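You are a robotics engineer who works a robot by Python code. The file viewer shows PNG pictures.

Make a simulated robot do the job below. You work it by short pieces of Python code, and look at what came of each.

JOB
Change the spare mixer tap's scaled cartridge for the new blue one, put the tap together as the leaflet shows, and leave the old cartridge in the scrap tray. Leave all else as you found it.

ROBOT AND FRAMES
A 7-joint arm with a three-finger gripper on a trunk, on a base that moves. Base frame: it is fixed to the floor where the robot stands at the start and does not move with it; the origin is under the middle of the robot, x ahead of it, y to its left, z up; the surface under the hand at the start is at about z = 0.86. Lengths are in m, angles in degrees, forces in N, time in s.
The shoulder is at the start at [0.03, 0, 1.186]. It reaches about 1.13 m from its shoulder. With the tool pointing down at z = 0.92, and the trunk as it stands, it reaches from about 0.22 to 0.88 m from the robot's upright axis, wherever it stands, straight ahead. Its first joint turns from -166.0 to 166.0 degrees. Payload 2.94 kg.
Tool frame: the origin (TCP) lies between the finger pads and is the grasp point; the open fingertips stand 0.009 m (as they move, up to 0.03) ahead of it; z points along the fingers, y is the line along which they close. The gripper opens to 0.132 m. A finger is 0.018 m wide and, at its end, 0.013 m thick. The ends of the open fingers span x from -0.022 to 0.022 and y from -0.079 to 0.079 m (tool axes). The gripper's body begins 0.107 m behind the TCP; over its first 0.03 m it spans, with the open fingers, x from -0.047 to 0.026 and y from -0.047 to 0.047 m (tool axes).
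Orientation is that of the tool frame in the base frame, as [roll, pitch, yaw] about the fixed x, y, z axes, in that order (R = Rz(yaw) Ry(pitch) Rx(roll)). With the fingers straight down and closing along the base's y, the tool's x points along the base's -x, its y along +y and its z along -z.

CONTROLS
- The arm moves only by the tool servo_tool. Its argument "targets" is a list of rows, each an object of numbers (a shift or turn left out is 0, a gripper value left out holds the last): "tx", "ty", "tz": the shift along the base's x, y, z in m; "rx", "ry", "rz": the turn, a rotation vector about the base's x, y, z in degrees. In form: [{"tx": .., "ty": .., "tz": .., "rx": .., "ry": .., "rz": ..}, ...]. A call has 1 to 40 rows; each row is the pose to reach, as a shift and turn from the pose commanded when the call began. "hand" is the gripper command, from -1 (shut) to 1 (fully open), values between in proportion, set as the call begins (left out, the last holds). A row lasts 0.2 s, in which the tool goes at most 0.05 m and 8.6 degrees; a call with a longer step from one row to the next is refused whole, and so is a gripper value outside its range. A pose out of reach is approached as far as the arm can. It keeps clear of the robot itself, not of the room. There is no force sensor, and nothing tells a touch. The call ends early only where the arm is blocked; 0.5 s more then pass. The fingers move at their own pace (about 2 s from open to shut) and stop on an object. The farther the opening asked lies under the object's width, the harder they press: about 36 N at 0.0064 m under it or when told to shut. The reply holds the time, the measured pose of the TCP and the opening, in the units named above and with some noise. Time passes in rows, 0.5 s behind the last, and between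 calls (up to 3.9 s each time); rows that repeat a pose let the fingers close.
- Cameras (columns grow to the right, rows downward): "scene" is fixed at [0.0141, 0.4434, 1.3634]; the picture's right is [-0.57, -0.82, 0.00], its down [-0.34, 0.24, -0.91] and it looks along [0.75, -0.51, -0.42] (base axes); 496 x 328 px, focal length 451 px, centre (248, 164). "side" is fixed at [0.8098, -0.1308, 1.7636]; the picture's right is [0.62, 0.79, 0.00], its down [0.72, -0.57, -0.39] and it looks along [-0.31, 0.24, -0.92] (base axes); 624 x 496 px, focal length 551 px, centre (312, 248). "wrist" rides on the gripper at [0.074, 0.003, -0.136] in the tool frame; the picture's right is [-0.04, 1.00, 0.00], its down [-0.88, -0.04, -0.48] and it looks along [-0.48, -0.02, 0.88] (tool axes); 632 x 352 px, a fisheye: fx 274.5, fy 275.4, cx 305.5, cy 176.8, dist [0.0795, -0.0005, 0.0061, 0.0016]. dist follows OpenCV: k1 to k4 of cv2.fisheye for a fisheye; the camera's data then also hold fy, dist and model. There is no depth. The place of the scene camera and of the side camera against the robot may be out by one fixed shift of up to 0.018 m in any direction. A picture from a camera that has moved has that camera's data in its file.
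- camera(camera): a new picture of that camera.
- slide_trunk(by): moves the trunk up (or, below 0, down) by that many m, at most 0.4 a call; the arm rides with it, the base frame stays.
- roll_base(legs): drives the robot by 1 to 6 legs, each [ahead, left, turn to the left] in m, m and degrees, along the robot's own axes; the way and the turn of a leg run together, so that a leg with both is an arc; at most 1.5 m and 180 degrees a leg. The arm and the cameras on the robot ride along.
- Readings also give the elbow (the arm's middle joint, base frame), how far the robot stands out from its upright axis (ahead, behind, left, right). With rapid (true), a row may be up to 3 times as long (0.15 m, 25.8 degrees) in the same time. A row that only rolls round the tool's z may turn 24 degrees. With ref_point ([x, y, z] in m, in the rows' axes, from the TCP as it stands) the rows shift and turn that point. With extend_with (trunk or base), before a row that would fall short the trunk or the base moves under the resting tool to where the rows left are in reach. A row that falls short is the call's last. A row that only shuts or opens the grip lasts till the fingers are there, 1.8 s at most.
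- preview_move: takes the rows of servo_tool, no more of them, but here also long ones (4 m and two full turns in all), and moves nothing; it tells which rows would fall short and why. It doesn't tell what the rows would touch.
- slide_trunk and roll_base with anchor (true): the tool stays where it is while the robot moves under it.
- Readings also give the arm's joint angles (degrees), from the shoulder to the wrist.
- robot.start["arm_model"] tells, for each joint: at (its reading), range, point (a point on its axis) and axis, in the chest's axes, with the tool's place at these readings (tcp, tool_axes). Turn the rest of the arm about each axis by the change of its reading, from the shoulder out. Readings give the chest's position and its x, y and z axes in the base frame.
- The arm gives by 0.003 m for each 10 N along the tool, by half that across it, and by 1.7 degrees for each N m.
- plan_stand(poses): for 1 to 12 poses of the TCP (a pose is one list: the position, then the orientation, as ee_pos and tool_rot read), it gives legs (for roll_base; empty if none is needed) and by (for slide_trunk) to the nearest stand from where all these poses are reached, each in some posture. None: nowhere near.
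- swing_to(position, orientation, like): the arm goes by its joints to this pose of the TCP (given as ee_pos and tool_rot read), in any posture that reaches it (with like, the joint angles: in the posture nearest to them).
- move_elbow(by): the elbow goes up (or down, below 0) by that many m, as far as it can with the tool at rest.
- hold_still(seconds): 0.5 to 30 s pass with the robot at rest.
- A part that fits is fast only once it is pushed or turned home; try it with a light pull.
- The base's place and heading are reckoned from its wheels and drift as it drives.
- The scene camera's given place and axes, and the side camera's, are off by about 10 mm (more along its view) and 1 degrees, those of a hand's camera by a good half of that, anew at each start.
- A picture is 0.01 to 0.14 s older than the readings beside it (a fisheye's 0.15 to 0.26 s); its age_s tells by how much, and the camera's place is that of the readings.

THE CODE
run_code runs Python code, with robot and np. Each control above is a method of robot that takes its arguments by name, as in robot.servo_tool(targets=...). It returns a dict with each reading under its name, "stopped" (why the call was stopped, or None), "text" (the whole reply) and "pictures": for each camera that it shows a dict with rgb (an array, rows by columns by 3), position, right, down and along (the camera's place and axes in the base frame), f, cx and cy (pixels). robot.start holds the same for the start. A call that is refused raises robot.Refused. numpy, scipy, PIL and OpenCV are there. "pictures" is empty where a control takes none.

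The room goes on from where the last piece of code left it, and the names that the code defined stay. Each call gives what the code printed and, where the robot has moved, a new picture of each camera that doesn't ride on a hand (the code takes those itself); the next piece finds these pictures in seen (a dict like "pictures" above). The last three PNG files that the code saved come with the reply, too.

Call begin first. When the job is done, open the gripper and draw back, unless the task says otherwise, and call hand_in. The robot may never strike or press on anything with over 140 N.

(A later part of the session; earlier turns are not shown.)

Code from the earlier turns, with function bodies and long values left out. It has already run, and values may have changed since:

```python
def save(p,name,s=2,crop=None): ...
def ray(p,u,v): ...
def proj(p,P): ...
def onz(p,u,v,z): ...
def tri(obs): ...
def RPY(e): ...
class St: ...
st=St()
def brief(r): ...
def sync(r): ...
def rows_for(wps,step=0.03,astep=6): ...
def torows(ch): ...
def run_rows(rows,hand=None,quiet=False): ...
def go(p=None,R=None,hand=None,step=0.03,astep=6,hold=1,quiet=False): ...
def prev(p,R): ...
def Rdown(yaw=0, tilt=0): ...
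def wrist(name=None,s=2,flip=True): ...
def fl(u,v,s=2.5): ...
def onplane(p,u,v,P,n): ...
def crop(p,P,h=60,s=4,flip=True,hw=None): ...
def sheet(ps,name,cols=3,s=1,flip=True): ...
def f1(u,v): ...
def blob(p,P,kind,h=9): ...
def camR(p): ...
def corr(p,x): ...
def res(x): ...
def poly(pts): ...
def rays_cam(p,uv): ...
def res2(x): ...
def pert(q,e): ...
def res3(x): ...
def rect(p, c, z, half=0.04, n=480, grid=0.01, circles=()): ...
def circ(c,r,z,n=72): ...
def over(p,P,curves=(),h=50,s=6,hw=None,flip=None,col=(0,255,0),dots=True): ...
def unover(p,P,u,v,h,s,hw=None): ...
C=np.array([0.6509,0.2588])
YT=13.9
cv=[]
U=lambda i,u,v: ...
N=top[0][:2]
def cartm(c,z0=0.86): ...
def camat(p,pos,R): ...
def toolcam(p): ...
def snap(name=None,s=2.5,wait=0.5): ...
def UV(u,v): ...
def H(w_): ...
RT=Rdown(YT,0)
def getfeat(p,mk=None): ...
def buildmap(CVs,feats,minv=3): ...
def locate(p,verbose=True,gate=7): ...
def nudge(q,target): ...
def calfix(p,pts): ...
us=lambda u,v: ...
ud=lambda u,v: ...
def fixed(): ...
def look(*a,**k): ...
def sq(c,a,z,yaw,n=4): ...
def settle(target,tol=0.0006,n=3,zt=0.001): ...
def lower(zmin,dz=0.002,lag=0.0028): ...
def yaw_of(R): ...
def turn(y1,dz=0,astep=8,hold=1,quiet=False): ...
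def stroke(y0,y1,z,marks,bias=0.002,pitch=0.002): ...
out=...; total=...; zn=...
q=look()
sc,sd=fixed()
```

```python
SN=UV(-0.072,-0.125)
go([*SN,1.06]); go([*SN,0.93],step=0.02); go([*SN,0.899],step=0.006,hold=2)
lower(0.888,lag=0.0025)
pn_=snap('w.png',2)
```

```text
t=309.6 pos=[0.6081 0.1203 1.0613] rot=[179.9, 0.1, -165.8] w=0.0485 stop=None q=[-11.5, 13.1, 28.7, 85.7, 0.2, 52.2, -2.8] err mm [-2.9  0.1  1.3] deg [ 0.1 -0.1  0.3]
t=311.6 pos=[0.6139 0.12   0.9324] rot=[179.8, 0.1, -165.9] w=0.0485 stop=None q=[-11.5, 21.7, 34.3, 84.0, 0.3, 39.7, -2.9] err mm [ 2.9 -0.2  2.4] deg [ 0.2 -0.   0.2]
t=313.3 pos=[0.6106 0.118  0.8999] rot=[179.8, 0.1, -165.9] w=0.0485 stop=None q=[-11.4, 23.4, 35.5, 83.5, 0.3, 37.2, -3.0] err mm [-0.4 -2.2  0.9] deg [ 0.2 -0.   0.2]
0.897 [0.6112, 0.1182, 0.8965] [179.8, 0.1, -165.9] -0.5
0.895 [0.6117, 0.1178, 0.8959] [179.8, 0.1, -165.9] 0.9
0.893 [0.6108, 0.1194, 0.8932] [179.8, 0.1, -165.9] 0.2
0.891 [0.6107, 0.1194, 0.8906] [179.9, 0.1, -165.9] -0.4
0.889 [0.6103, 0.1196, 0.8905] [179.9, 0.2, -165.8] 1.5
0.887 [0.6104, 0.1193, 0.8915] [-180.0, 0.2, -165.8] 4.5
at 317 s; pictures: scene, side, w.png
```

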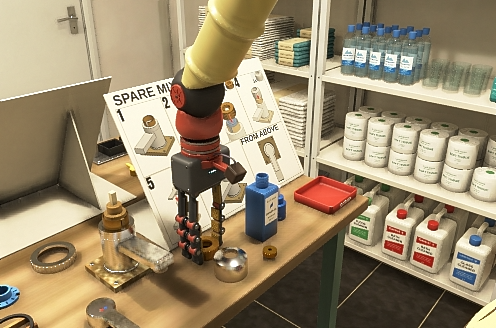

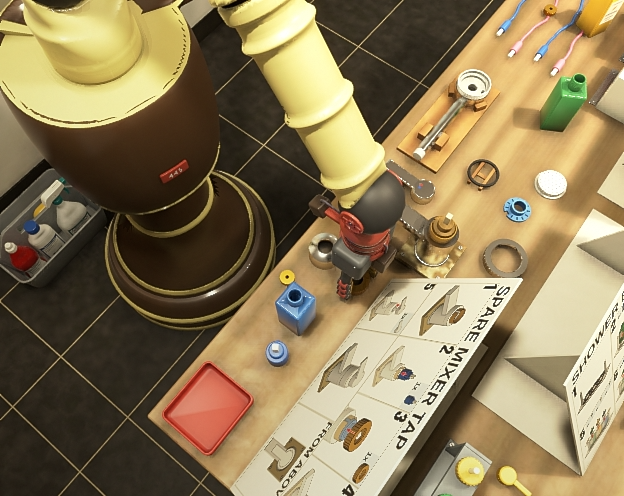

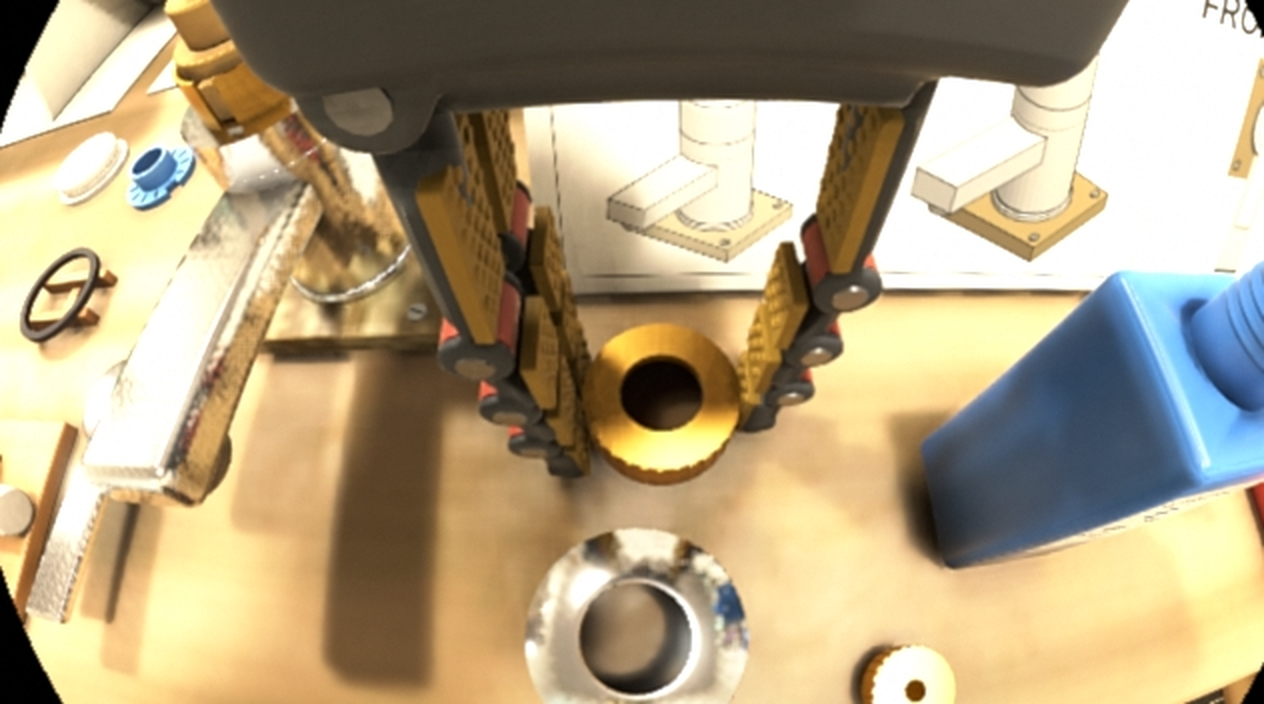

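```python
go([*SN,0.891],hold=1,quiet=True); N_put=st.p.copy()
go(hand=H(0.066),hold=5)
go([*SN,0.93],step=0.008); go([*SN,1.06],hold=1)
go([*UV(-0.04,0),1.03],Rdown(YT,28),astep=8,hold=2); o2=look()
go([*C,1.05],RT,astep=8,hand=H(0.045),hold=3); o0=look(); sc,sd=fixed(); o_sc=sc
cur=[sq(C,0.0045,1.0095,YT),circ(C,0.012,0.9875,24),circ(C,0.0175,0.974,36),circ(C,0.0205,0.968,36),circ(C,0.028,0.952,36)]
sheet([over(a,[*C,0.98],cur,45,7) for a in (o0,o2,sc)]+[over(a,[*C,0.98],[],45,7) for a in (o0,o2,sc)],'a.png',3)
```

```text
t=319.7 pos=[0.611  0.1184 0.8916] rot=[179.8, -0.1, -165.9] w=0.0656 stop=None q=[-11.4, 24.2, 35.8, 83.2, 0.3, 36.6, -3.0] err mm [-0.  -1.8  0.6] deg [0.2 0.1 0.2]
t=321.1 pos=[0.6109 0.1172 0.9298] rot=[179.7, -0.1, -165.9] w=0.0656 stop=None q=[-11.3, 21.0, 34.3, 84.4, 0.3, 40.0, -3.1] err mm [-0.1 -3.  -0.2] deg [0.3 0.2 0.2]
t=322.8 pos=[0.6117 0.1179 1.062 ] rot=[179.7, -0.1, -165.9] w=0.0656 stop=None q=[-11.4, 13.3, 28.3, 85.0, 0.2, 53.2, -2.9] err mm [ 0.7 -2.3  2. ] deg [0.3 0.2 0.2]
t=324.6 pos=[0.6139 0.2509 1.0329] rot=[-180.0, 28.1, -166.0] w=0.0656 stop=None q=[-25.5, 2.8, 40.6, 94.0, -20.1, 15.6, 29.7] err mm [1.8 1.7 2.9] deg [ 0.  -0.1  0.1]
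loc n 145 inl 119 tcp [0.6129 0.2524 1.0312] d mm [0.8 3.2 1.2] deg [0.04 0.07 0.08] | ee-cmd [1.8 1.3 2.9]
t=327.0 pos=[0.6508 0.258  1.0509] rot=[180.0, 0.1, -166.0] w=0.0444 stop=None q=[-22.6, 25.5, 23.2, 73.2, 0.0, 57.6, 8.5] err mm [-0.1 -0.8  0.9] deg [ 0.  -0.1  0.1]
loc n 243 inl 219 tcp [0.6507 0.2601 1.0503] d mm [-0.2  1.3  0.3] deg [-0.01 -0.    0.09] | ee-cmd [ 0.  -0.7  0.7]
at 327 s; pictures: scene, side, a.png
```

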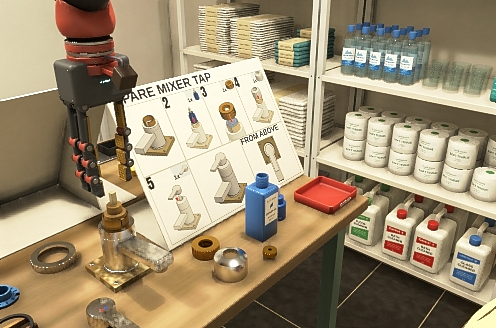

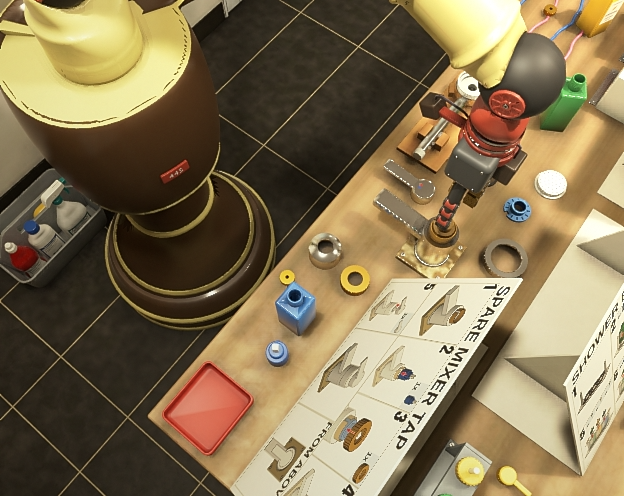

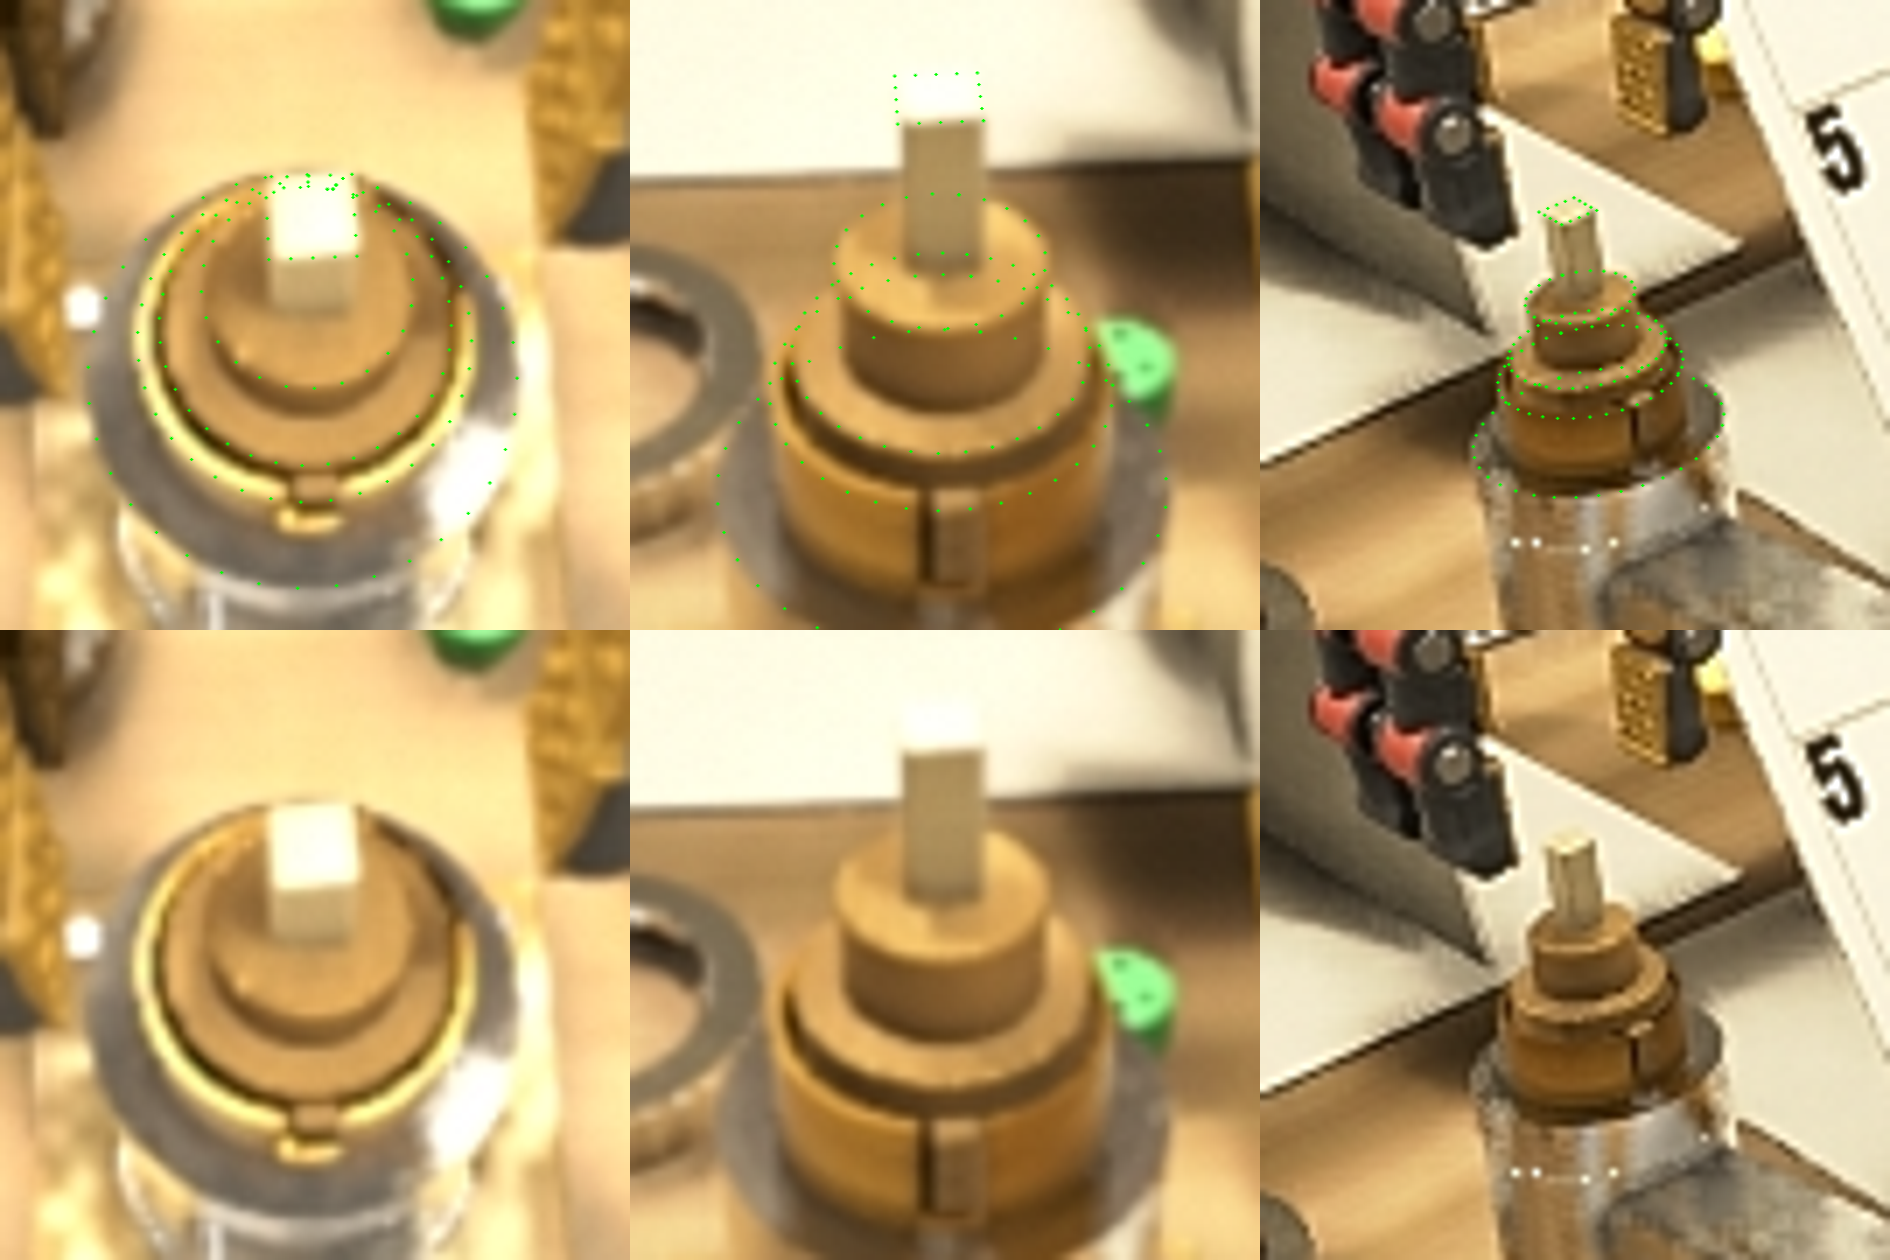

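```python
go([*C,1.0045],step=0.008,hold=2)
q=settle([*C,1.0045])
go(hand=H(0.012),hold=6)
g=look(); print(g['w']); G_old=g; out=[g]
for dz in (0.003,0.003,0.004):
    go(st.p+[0,0,dz],step=0.0015,hold=2,quiet=True); out.append(look()); print(out[-1]['w'])
sc,sd=fixed()
sheet([over(toolcam(a),[0,0,0.03],[],50,6) for a in out]+[over(sc,[*C,0.98],[],50,6)],'a.png',3)
```

```text
t=329.2 pos=[0.6493 0.2572 1.0035] rot=[180.0, 0.1, -166.0] w=0.0444 stop=None q=[-22.5, 27.5, 25.3, 73.7, 0.0, 53.0, 8.5] err mm [-1.6 -1.6 -1. ] deg [ 0.  -0.1  0.1]
loc n 183 inl 149 tcp [0.6498 0.2587 1.0031] d mm [-1.1 -0.1 -1.4] deg [-0.04 -0.06  0.08] | ee-cmd [-1.4 -1.6 -1.2]
loc n 191 inl 158 tcp [0.6504 0.2589 1.0052] d mm [-1.6 -0.  -0.6] deg [-0.05 -0.08  0.08] | ee-cmd [-1.5 -2.1  0.1]
t=333.2 pos=[0.6514 0.257  1.005 ] rot=[180.0, 0.0, -166.0] w=0.0233 stop=None q=[-22.4, 27.7, 25.1, 73.5, 0.0, 53.4, 8.4] err mm [-0.6 -1.9 -0.9] deg [-0.   0.   0.1]
loc n 181 inl 146 tcp [0.651  0.2585 1.0052] d mm [-1.  -0.4 -0.6] deg [-0.09 -0.01  0.07] | ee-cmd [-0.6 -1.9 -0.9]
0.0233
loc n 186 inl 148 tcp [0.6518 0.2588 1.0076] d mm [-0.2 -0.2 -1.2] deg [-0.09  0.01  0.1 ] | ee-cmd [ 1.1 -1.3 -0.9]
0.0233
loc n 185 inl 153 tcp [0.6511 0.2593 1.0118] d mm [-0.9  0.4 -0. ] deg [-0.17  0.03  0.1 ] | ee-cmd [-0.1 -0.4  0.9]
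0.0233
loc n 199 inl 165 tcp [0.6518 0.2591 1.0154] d mm [-0.2  0.1 -0.5] deg [-0.07  0.05  0.09] | ee-cmd [ 0.  -0.7 -1. ]
0.0233
at 338 s; pictures: scene, side, a.png
```

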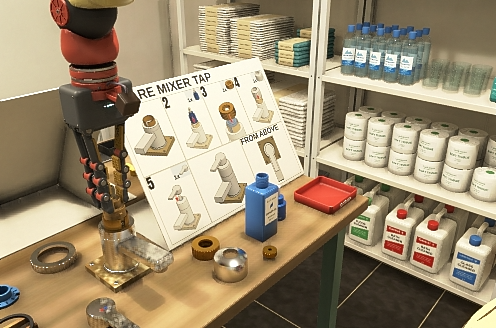

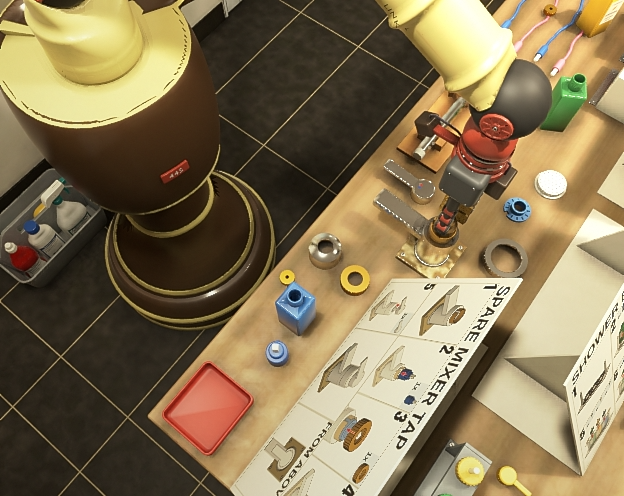

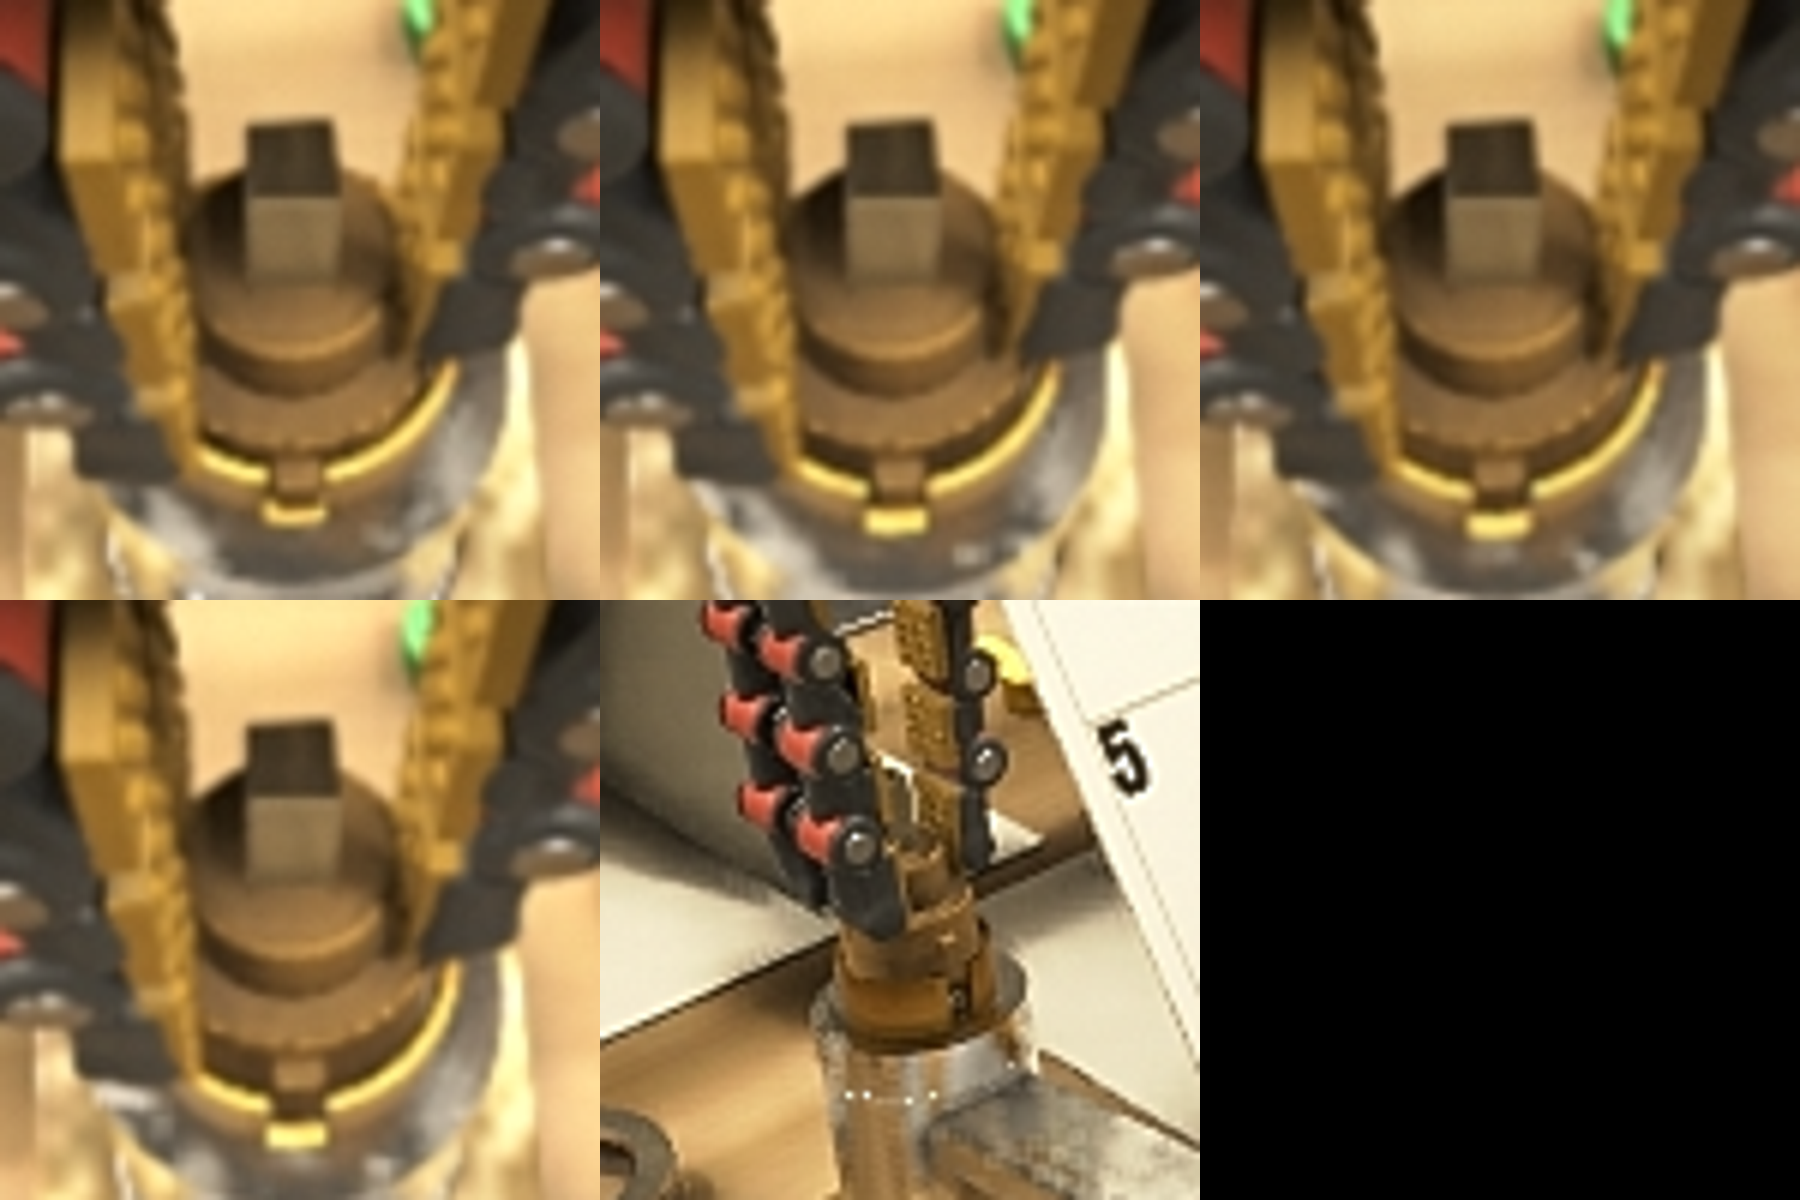

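```python
go([st.p[0]-0.0005,st.p[1],1.05],step=0.004,hold=1)
go([*C,1.10],step=0.015,hold=2)
old_up=look(); sc,sd=fixed()
sheet([over(sc,[*C,1.01],[],60,6),over(toolcam(old_up),[0,0,0.04],[],60,6)],'a.png',2)
go([0.60,0.10,1.10]); go([0.62,-0.19,1.10],hold=3)
p=snap(); 
sheet([rect(a,[0.62,-0.19],0.865,0.10,600,0.02) for a in (p,cv[0],cv[2])],'b.png',3)
save(p['rgb'][::-1,::-1].copy(),'w.png',2)
```

```text
t=340.3 pos=[0.6511 0.256  1.0499] rot=[180.0, 0.0, -166.0] w=0.0233 stop=None q=[-22.4, 25.6, 23.3, 73.2, 0.0, 57.5, 8.4] err mm [-0.4 -2.9 -0.1] deg [-0.   0.   0.1]
t=342.0 pos=[0.6508 0.2574 1.1009] rot=[180.0, 0.0, -166.0] w=0.0233 stop=None q=[-22.5, 23.7, 21.0, 72.4, 0.0, 62.5, 8.5] err mm [-0.1 -1.4  0.9] deg [-0.   0.   0.1]
loc n 271 inl 240 tcp [0.6501 0.2594 1.0994] d mm [-0.8  0.6 -0.6] deg [-0.09  0.04  0.09] | ee-cmd [ 0.1 -1.3  0.8]
t=344.4 pos=[0.6025 0.0988 1.1   ] rot=[-179.9, 0.0, -166.0] w=0.0233 stop=None q=[-9.7, 10.4, 25.9, 87.1, 0.0, 56.3, -4.3] err mm [ 2.5 -1.2  0. ] deg [-0.1 -0.   0.1]
t=348.1 pos=[ 0.6208 -0.1922  1.0987] rot=[180.0, 0.0, -166.0] w=0.0233 stop=None q=[18.1, 16.4, 24.1, 80.5, 0.1, 58.7, -32.1] err mm [ 0.8 -2.2 -1.3] deg [-0.   0.   0.1]
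at 349 s; pictures: scene, side, a.png, b.png, w.png
```

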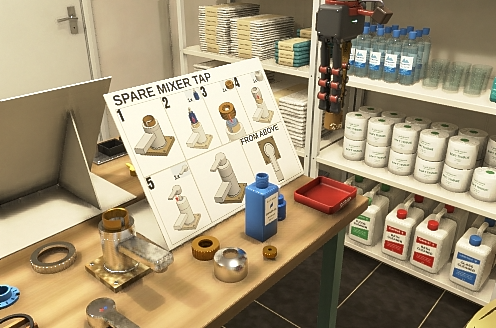

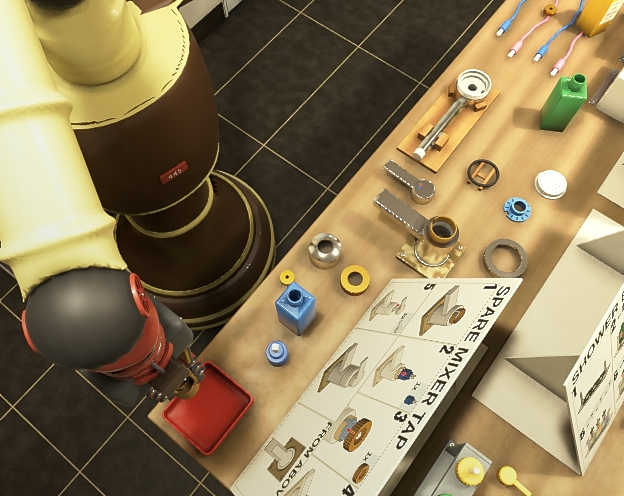

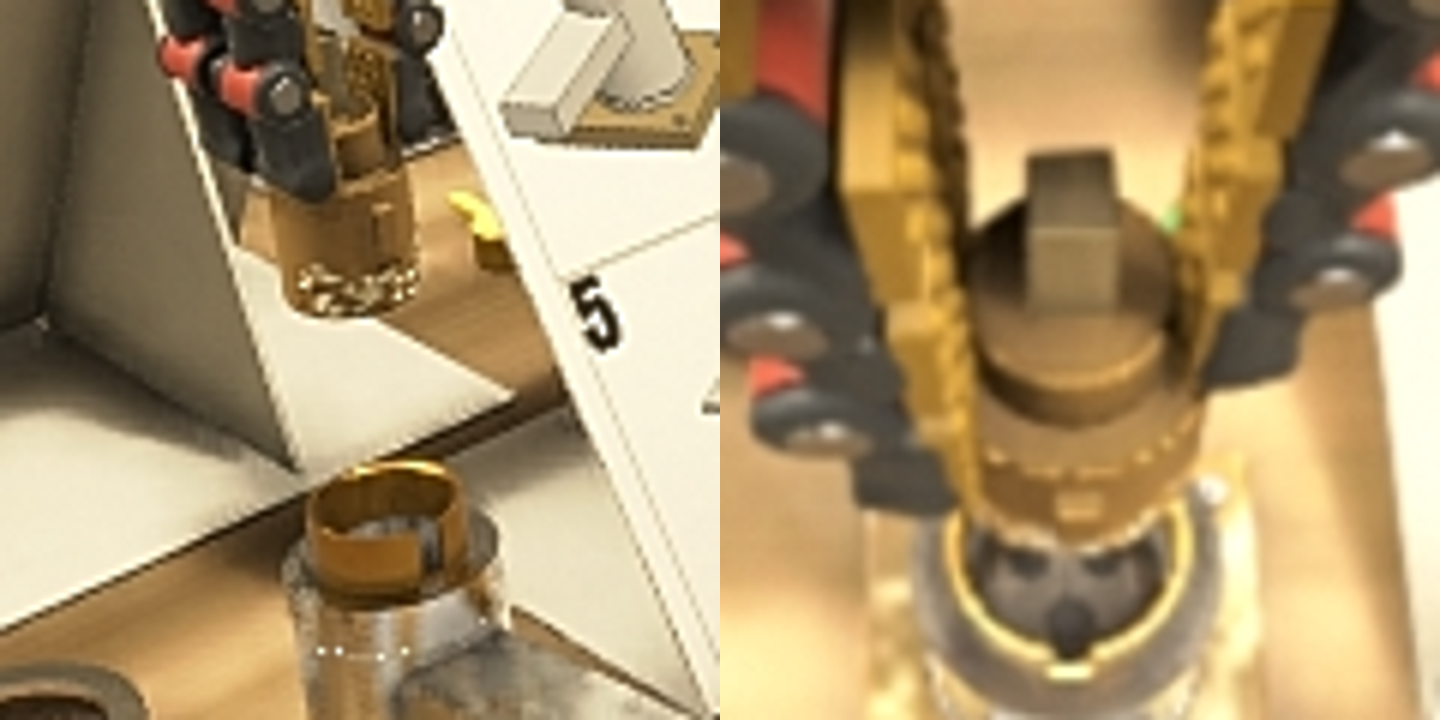

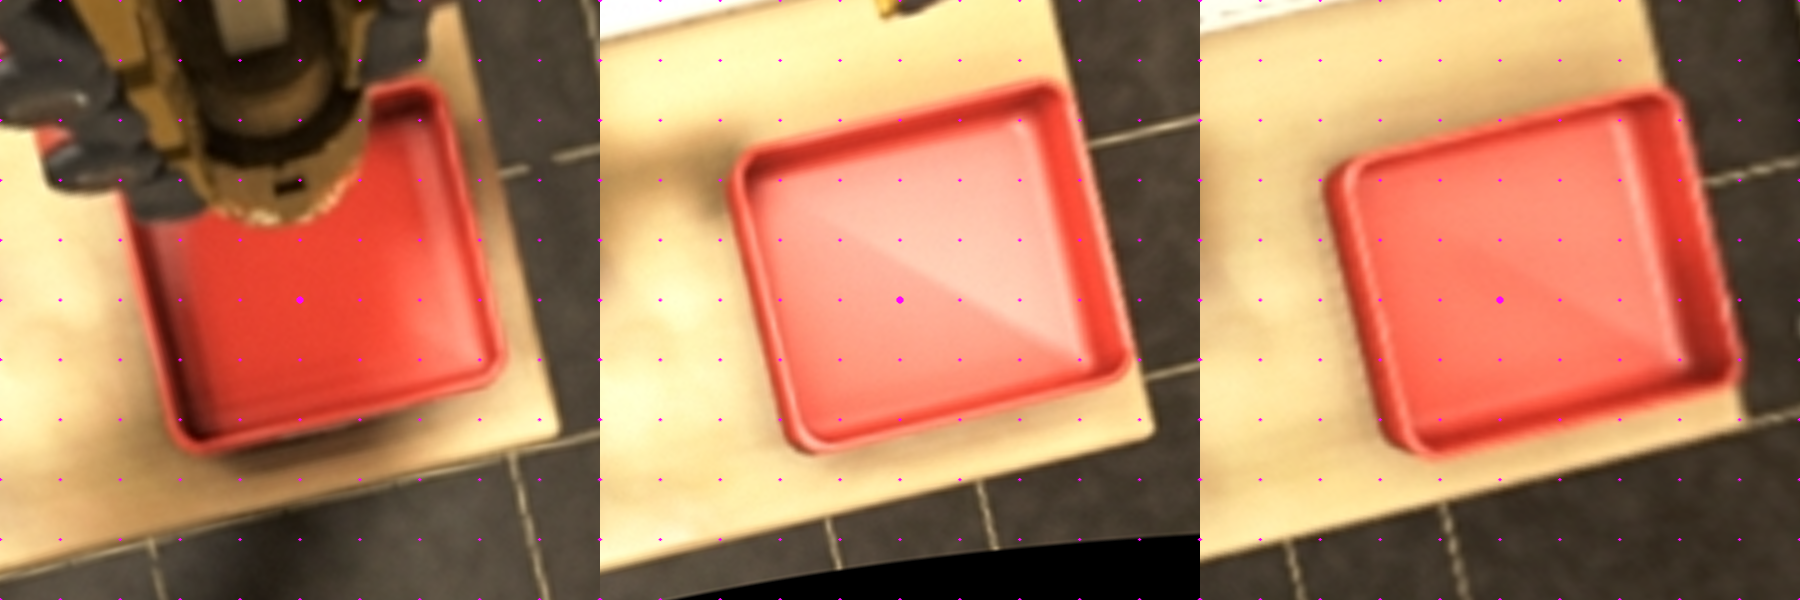

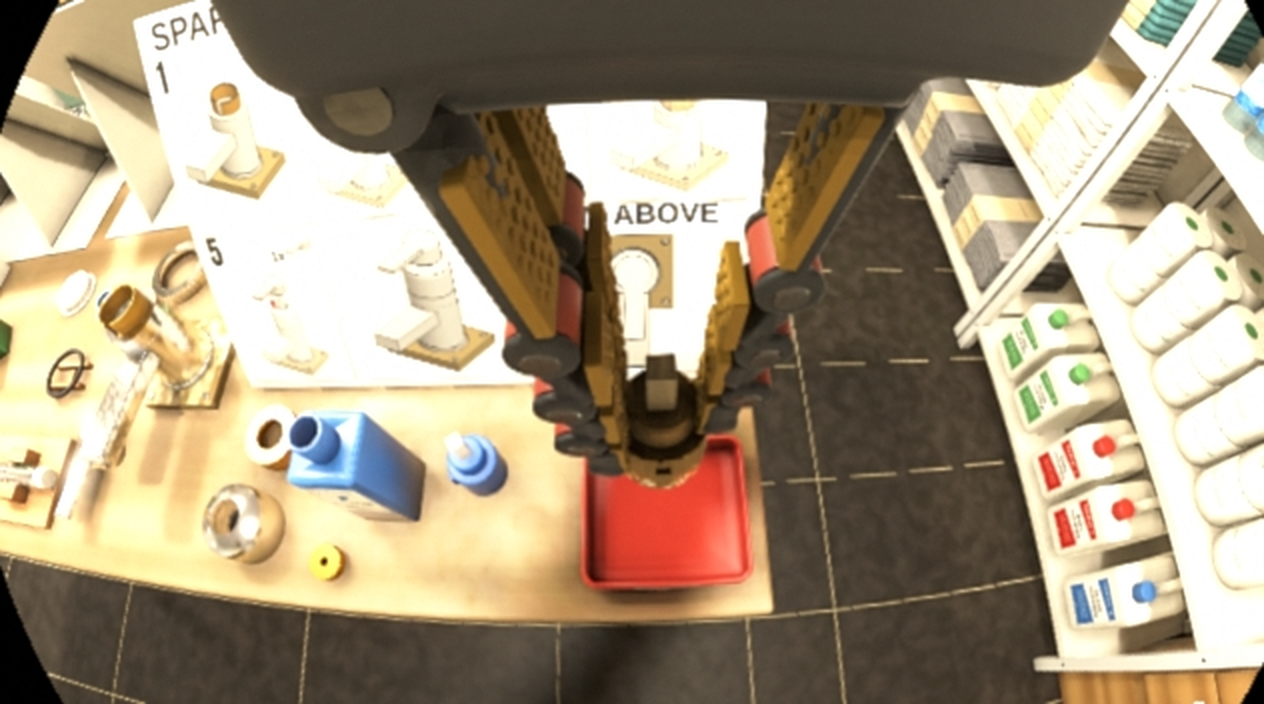

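```python
TR=np.array([0.628,-0.193])
go([*TR,0.97],step=0.02); go([*TR,0.938],step=0.006,hold=2)
lower(0.922,lag=0.003)
sc,sd=fixed(); p=snap()
sheet([over(sc,[*TR,0.90],[],40,8),over(toolcam(p),[0,0,0.04],[],80,4)],'a.png',2)
```

```text
t=350.5 pos=[ 0.6263 -0.1953  0.9704] rot=[180.0, 0.1, -166.0] w=0.0233 stop=None q=[18.2, 23.4, 29.6, 80.3, 0.2, 46.3, -32.3] err mm [-1.7 -2.3  0.4] deg [ 0.  -0.1  0.1]
t=352.3 pos=[ 0.6275 -0.1948  0.9385] rot=[180.0, 0.1, -166.0] w=0.0233 stop=None q=[18.2, 25.6, 30.8, 79.8, 0.2, 43.4, -32.3] err mm [-0.5 -1.8  0.5] deg [ 0.  -0.1  0.1]
0.936 [0.6276, -0.195, 0.9363] [179.9, 0.1, -166.0] 0.3
0.934 [0.627, -0.1929, 0.9333] [180.0, 0.1, -166.0] -0.7
0.932 [0.6288, -0.1931, 0.9319] [180.0, 0.0, -166.0] -0.1
0.93 [0.6274, -0.193, 0.9316] [179.9, 0.2, -166.0] 1.6
0.928 [0.6274, -0.1932, 0.9315] [179.7, 0.2, -166.0] 3.5
at 355 s; pictures: scene, side, a.png
```

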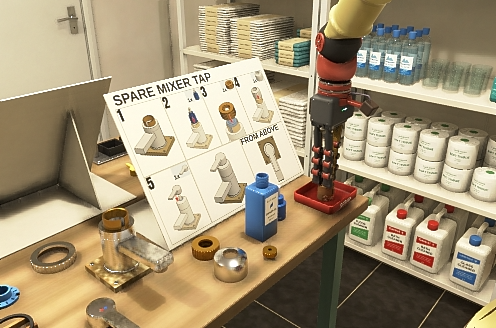

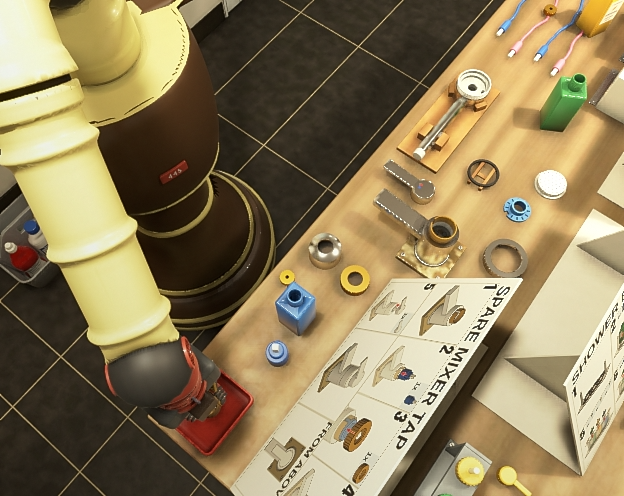

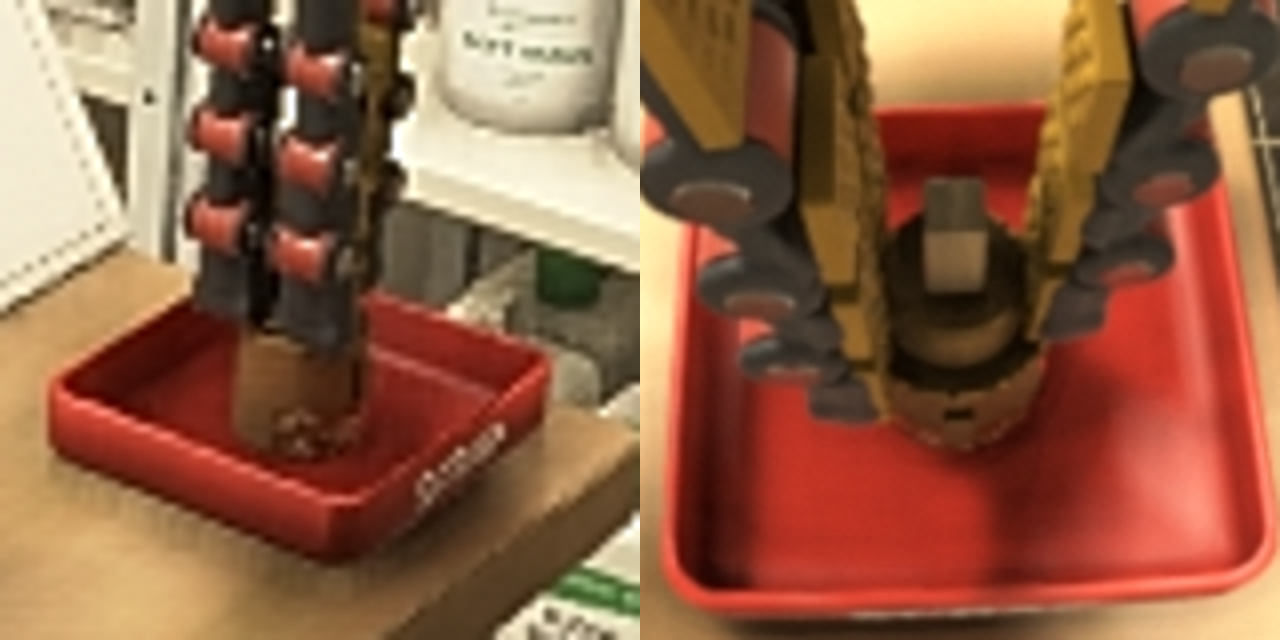

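```python
go([*TR,0.9312],hold=1,quiet=True)
go(hand=H(0.044),hold=5)
go([*TR,0.98],step=0.008); go([*TR,1.05],hold=1)
go([*N,1.05],Rdown(-41,0),astep=8,hold=3)
k0=snap('w.png',2)
sheet([rect(a,N+[-0.01,0.03],z,0.07,560,0.01) for z in (0.862,0.966) for a in (k0,cv[0],cv[4])],'a.png',3)
```

```text
t=357.9 pos=[ 0.6266 -0.1951  0.9316] rot=[179.8, 0.1, -166.0] w=0.0441 stop=None q=[18.2, 26.2, 31.0, 79.6, 0.3, 42.9, -32.4] err mm [-1.4 -2.1  0.4] deg [ 0.2 -0.   0.1]
t=359.7 pos=[ 0.6271 -0.1954  0.9802] rot=[179.8, 0.1, -166.0] w=0.0441 stop=None q=[18.3, 23.1, 29.1, 80.2, 0.3, 47.4, -32.5] err mm [-0.9 -2.4  0.2] deg [ 0.2 -0.   0.1]
t=361.0 pos=[ 0.6295 -0.1946  1.0493] rot=[179.8, 0.1, -166.0] w=0.0441 stop=None q=[18.1, 19.5, 26.0, 79.9, 0.2, 54.4, -32.2] err mm [ 1.5 -1.6 -0.7] deg [ 0.2 -0.   0.1]
t=363.7 pos=[ 0.6312 -0.0625  1.0506] rot=[179.9, 0.4, 139.2] w=0.0441 stop=None q=[5.9, 15.5, 27.5, 84.4, -0.1, 52.1, 34.9] err mm [ 1.9 -1.6  0.6] deg [-0.2 -0.4  0.2]
at 364 s; pictures: scene, side, w.png, a.png
```

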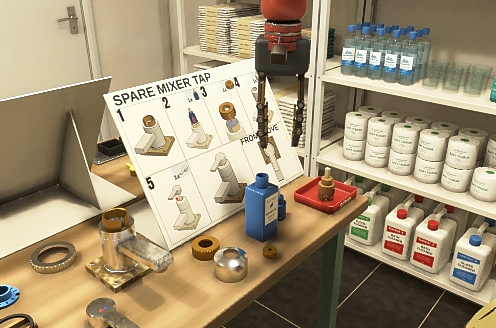

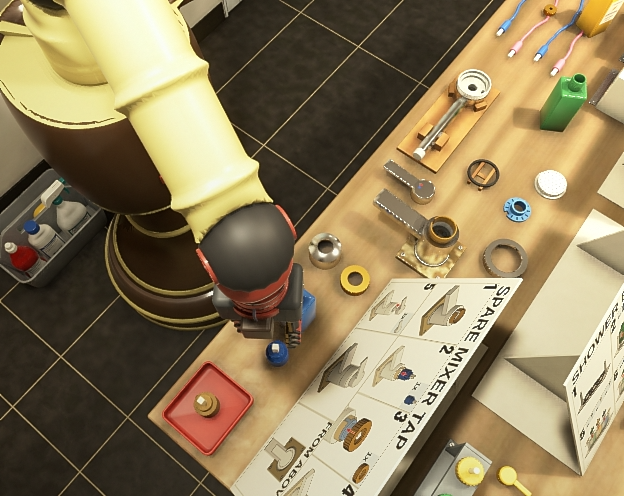

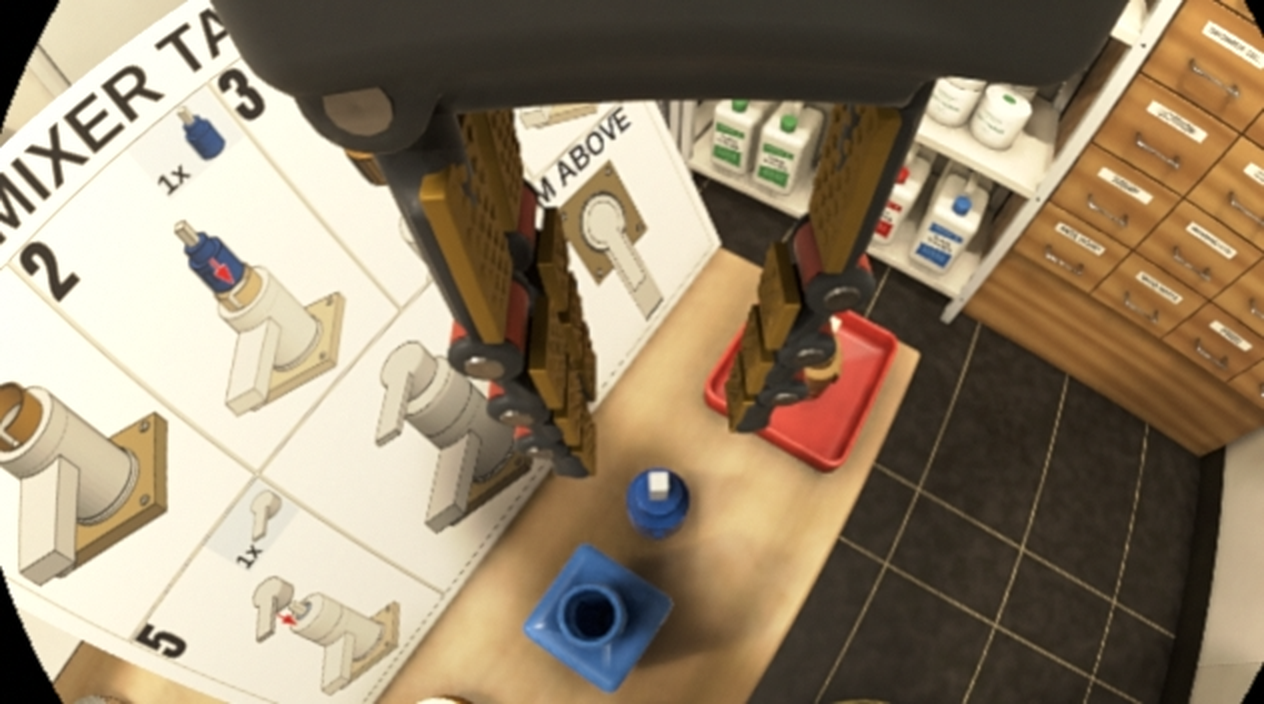

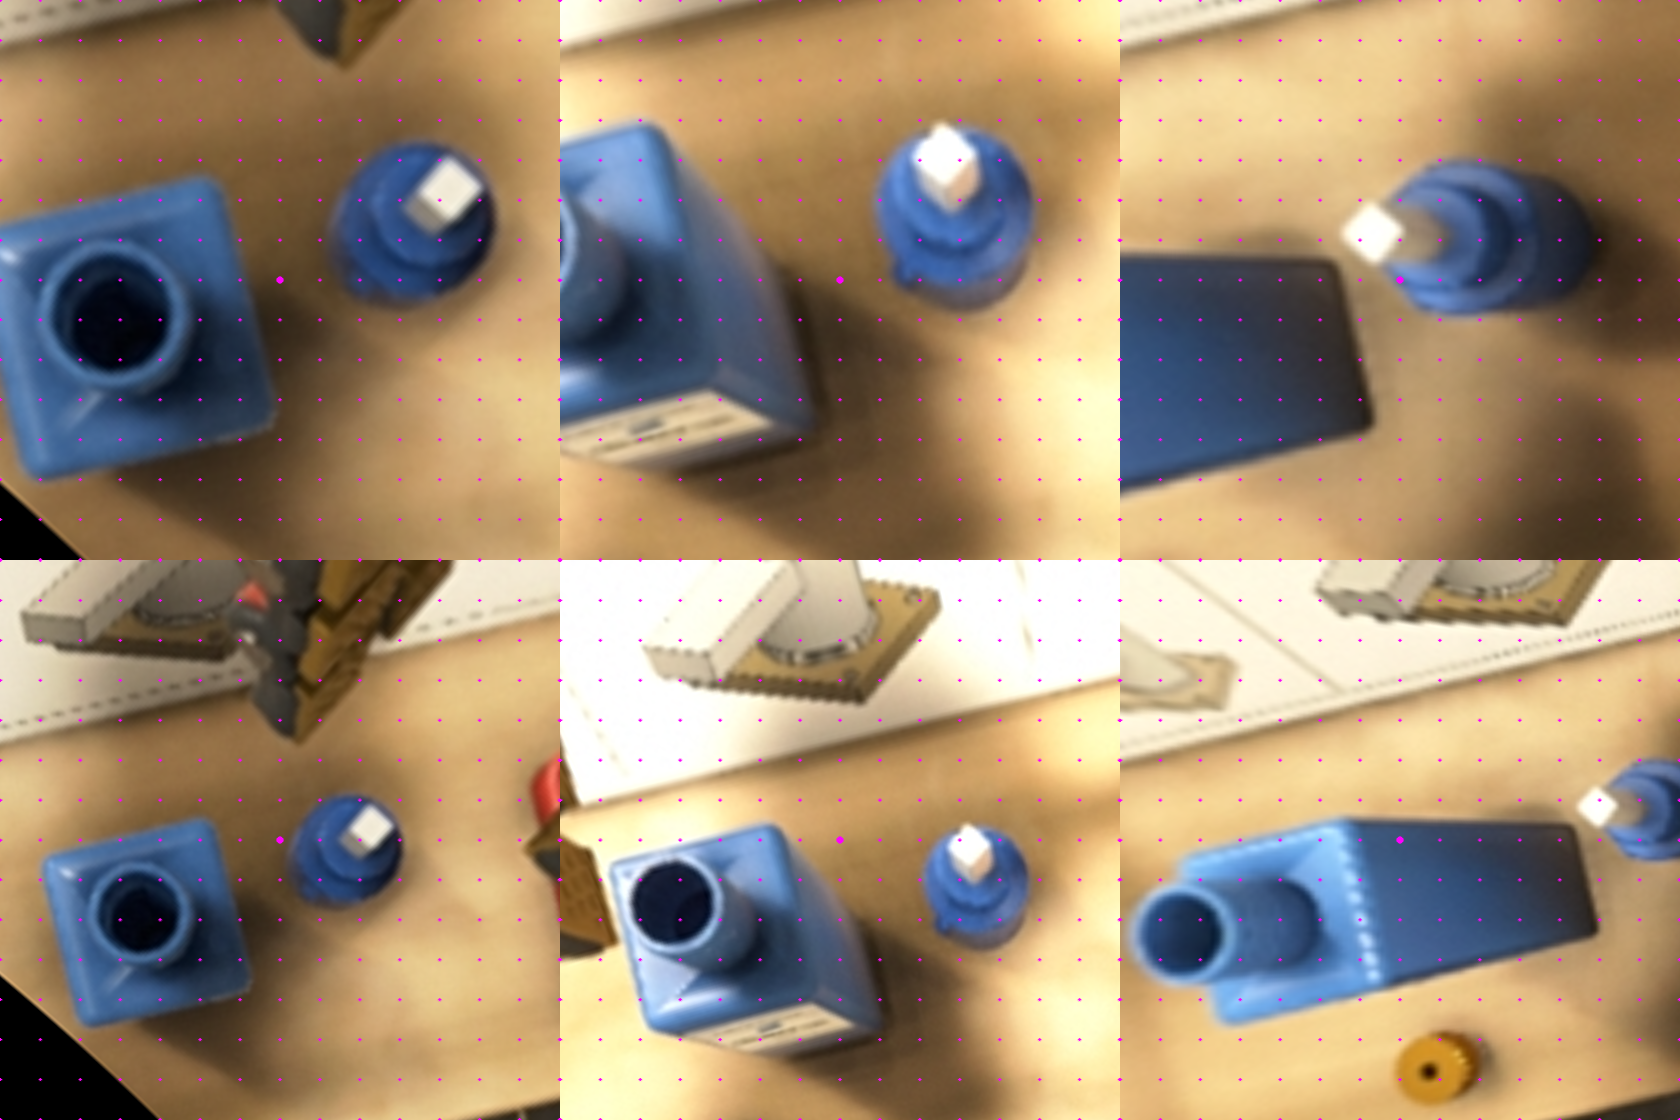

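```python
def cartm(c,zt,yaw):
    return [sq(c,0.0045,zt,yaw),circ(c,0.012,zt-0.022,24),circ(c,0.0175,zt-0.0355,36)]
go([*N,0.975],step=0.012,hand=H(0.040),hold=3)
k1=snap(); sc,sd=fixed()
sheet([over(k1,[*N,0.91],cartm(N,0.931,-41),40,8),over(k1,[*N,0.91],[],80,4),over(sc,[*N,0.95],[],40,8)],'a.png',3)
print(k1['rep']-k1['position'])
```

```text
t=366.3 pos=[ 0.6287 -0.0641  0.9781] rot=[-179.7, 0.2, 139.2] w=0.0398 stop=None q=[6.1, 19.5, 30.9, 84.4, -0.2, 44.9, 34.9] err mm [-0.6 -3.2  3.1] deg [-0.4  0.   0.2]
[ 0.0003 -0.0016  0.0016]
at 367 s; pictures: scene, side, a.png
```

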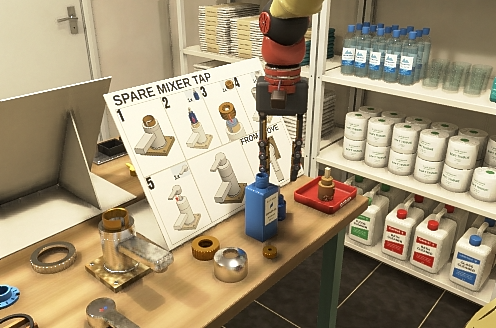

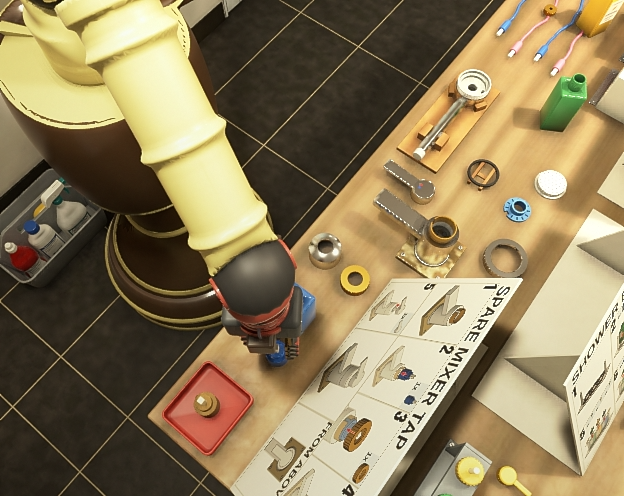

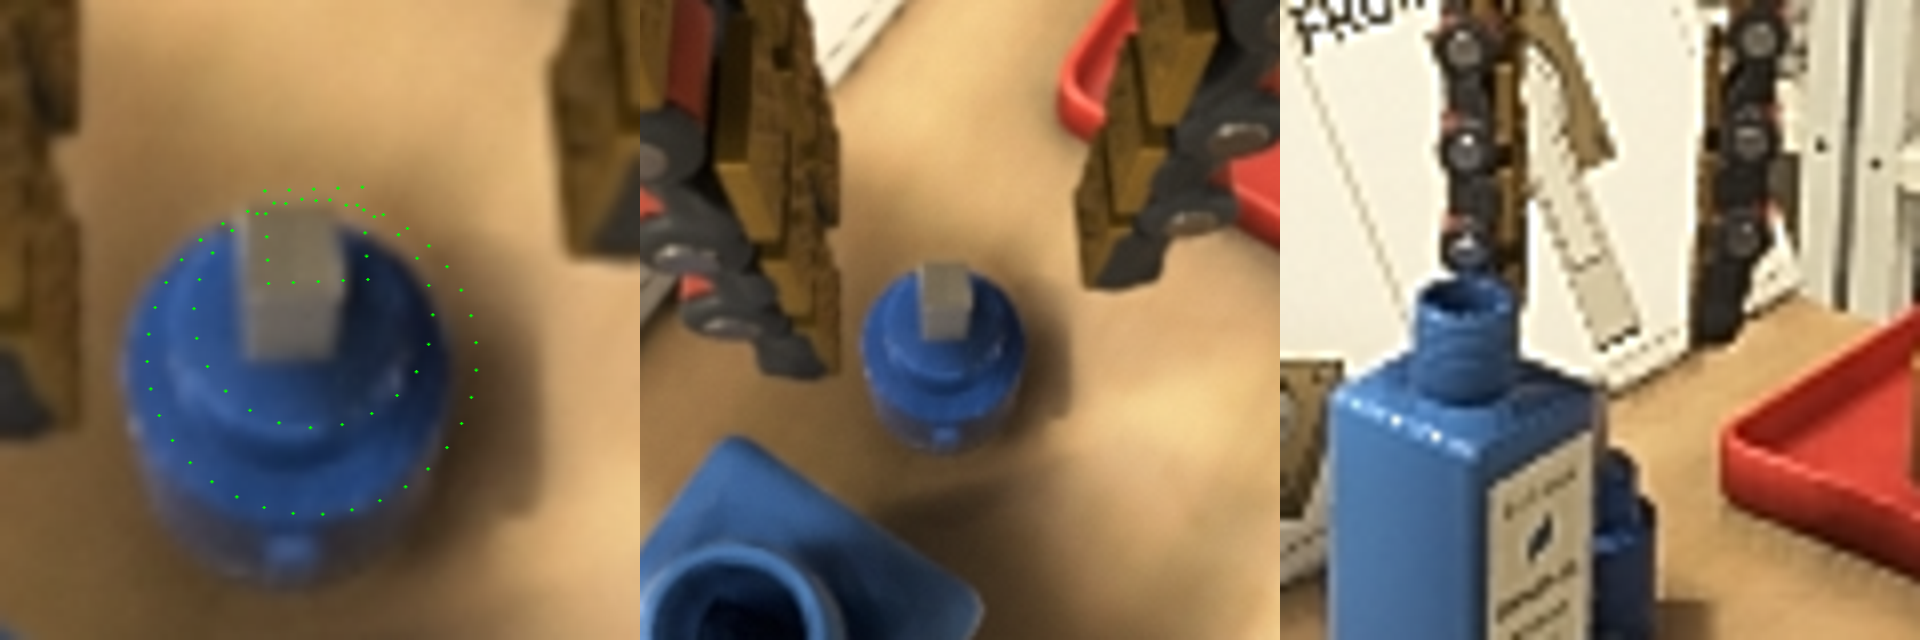

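```python
def tooloff(dx=0,dy=0,dz=0): return st.R.apply([dx,dy,dz])
go(st.p+tooloff(0.0003,0.0021),hold=1,quiet=True)
go([*st.p[:2],0.9265],step=0.006,hold=3)
k2=snap()
def cartT(x=0,y=0,zt=-0.0043,yaw=0):
    c=np.array([x,y]); return [sq(c,0.0045,zt,yaw),circ(c,0.012,zt+0.022,24),circ(c,0.0175,zt+0.0355,36)]
sheet([over(toolcam(a),[0,0,0.025],cartT(),40,8) for a in (k2,G_old)]+[over(toolcam(k2),[0.01,0,0.025],[],160,2)],'a.png',3)
```

```text
t=369.9 pos=[ 0.6311 -0.06    0.9277] rot=[-179.7, 0.2, 139.2] w=0.0398 stop=None q=[5.7, 23.1, 32.8, 83.3, -0.3, 40.4, 35.3] err mm [ 0.6 -0.9  1.2] deg [-0.4  0.   0.2]
at 370 s; pictures: scene, side, a.png
```

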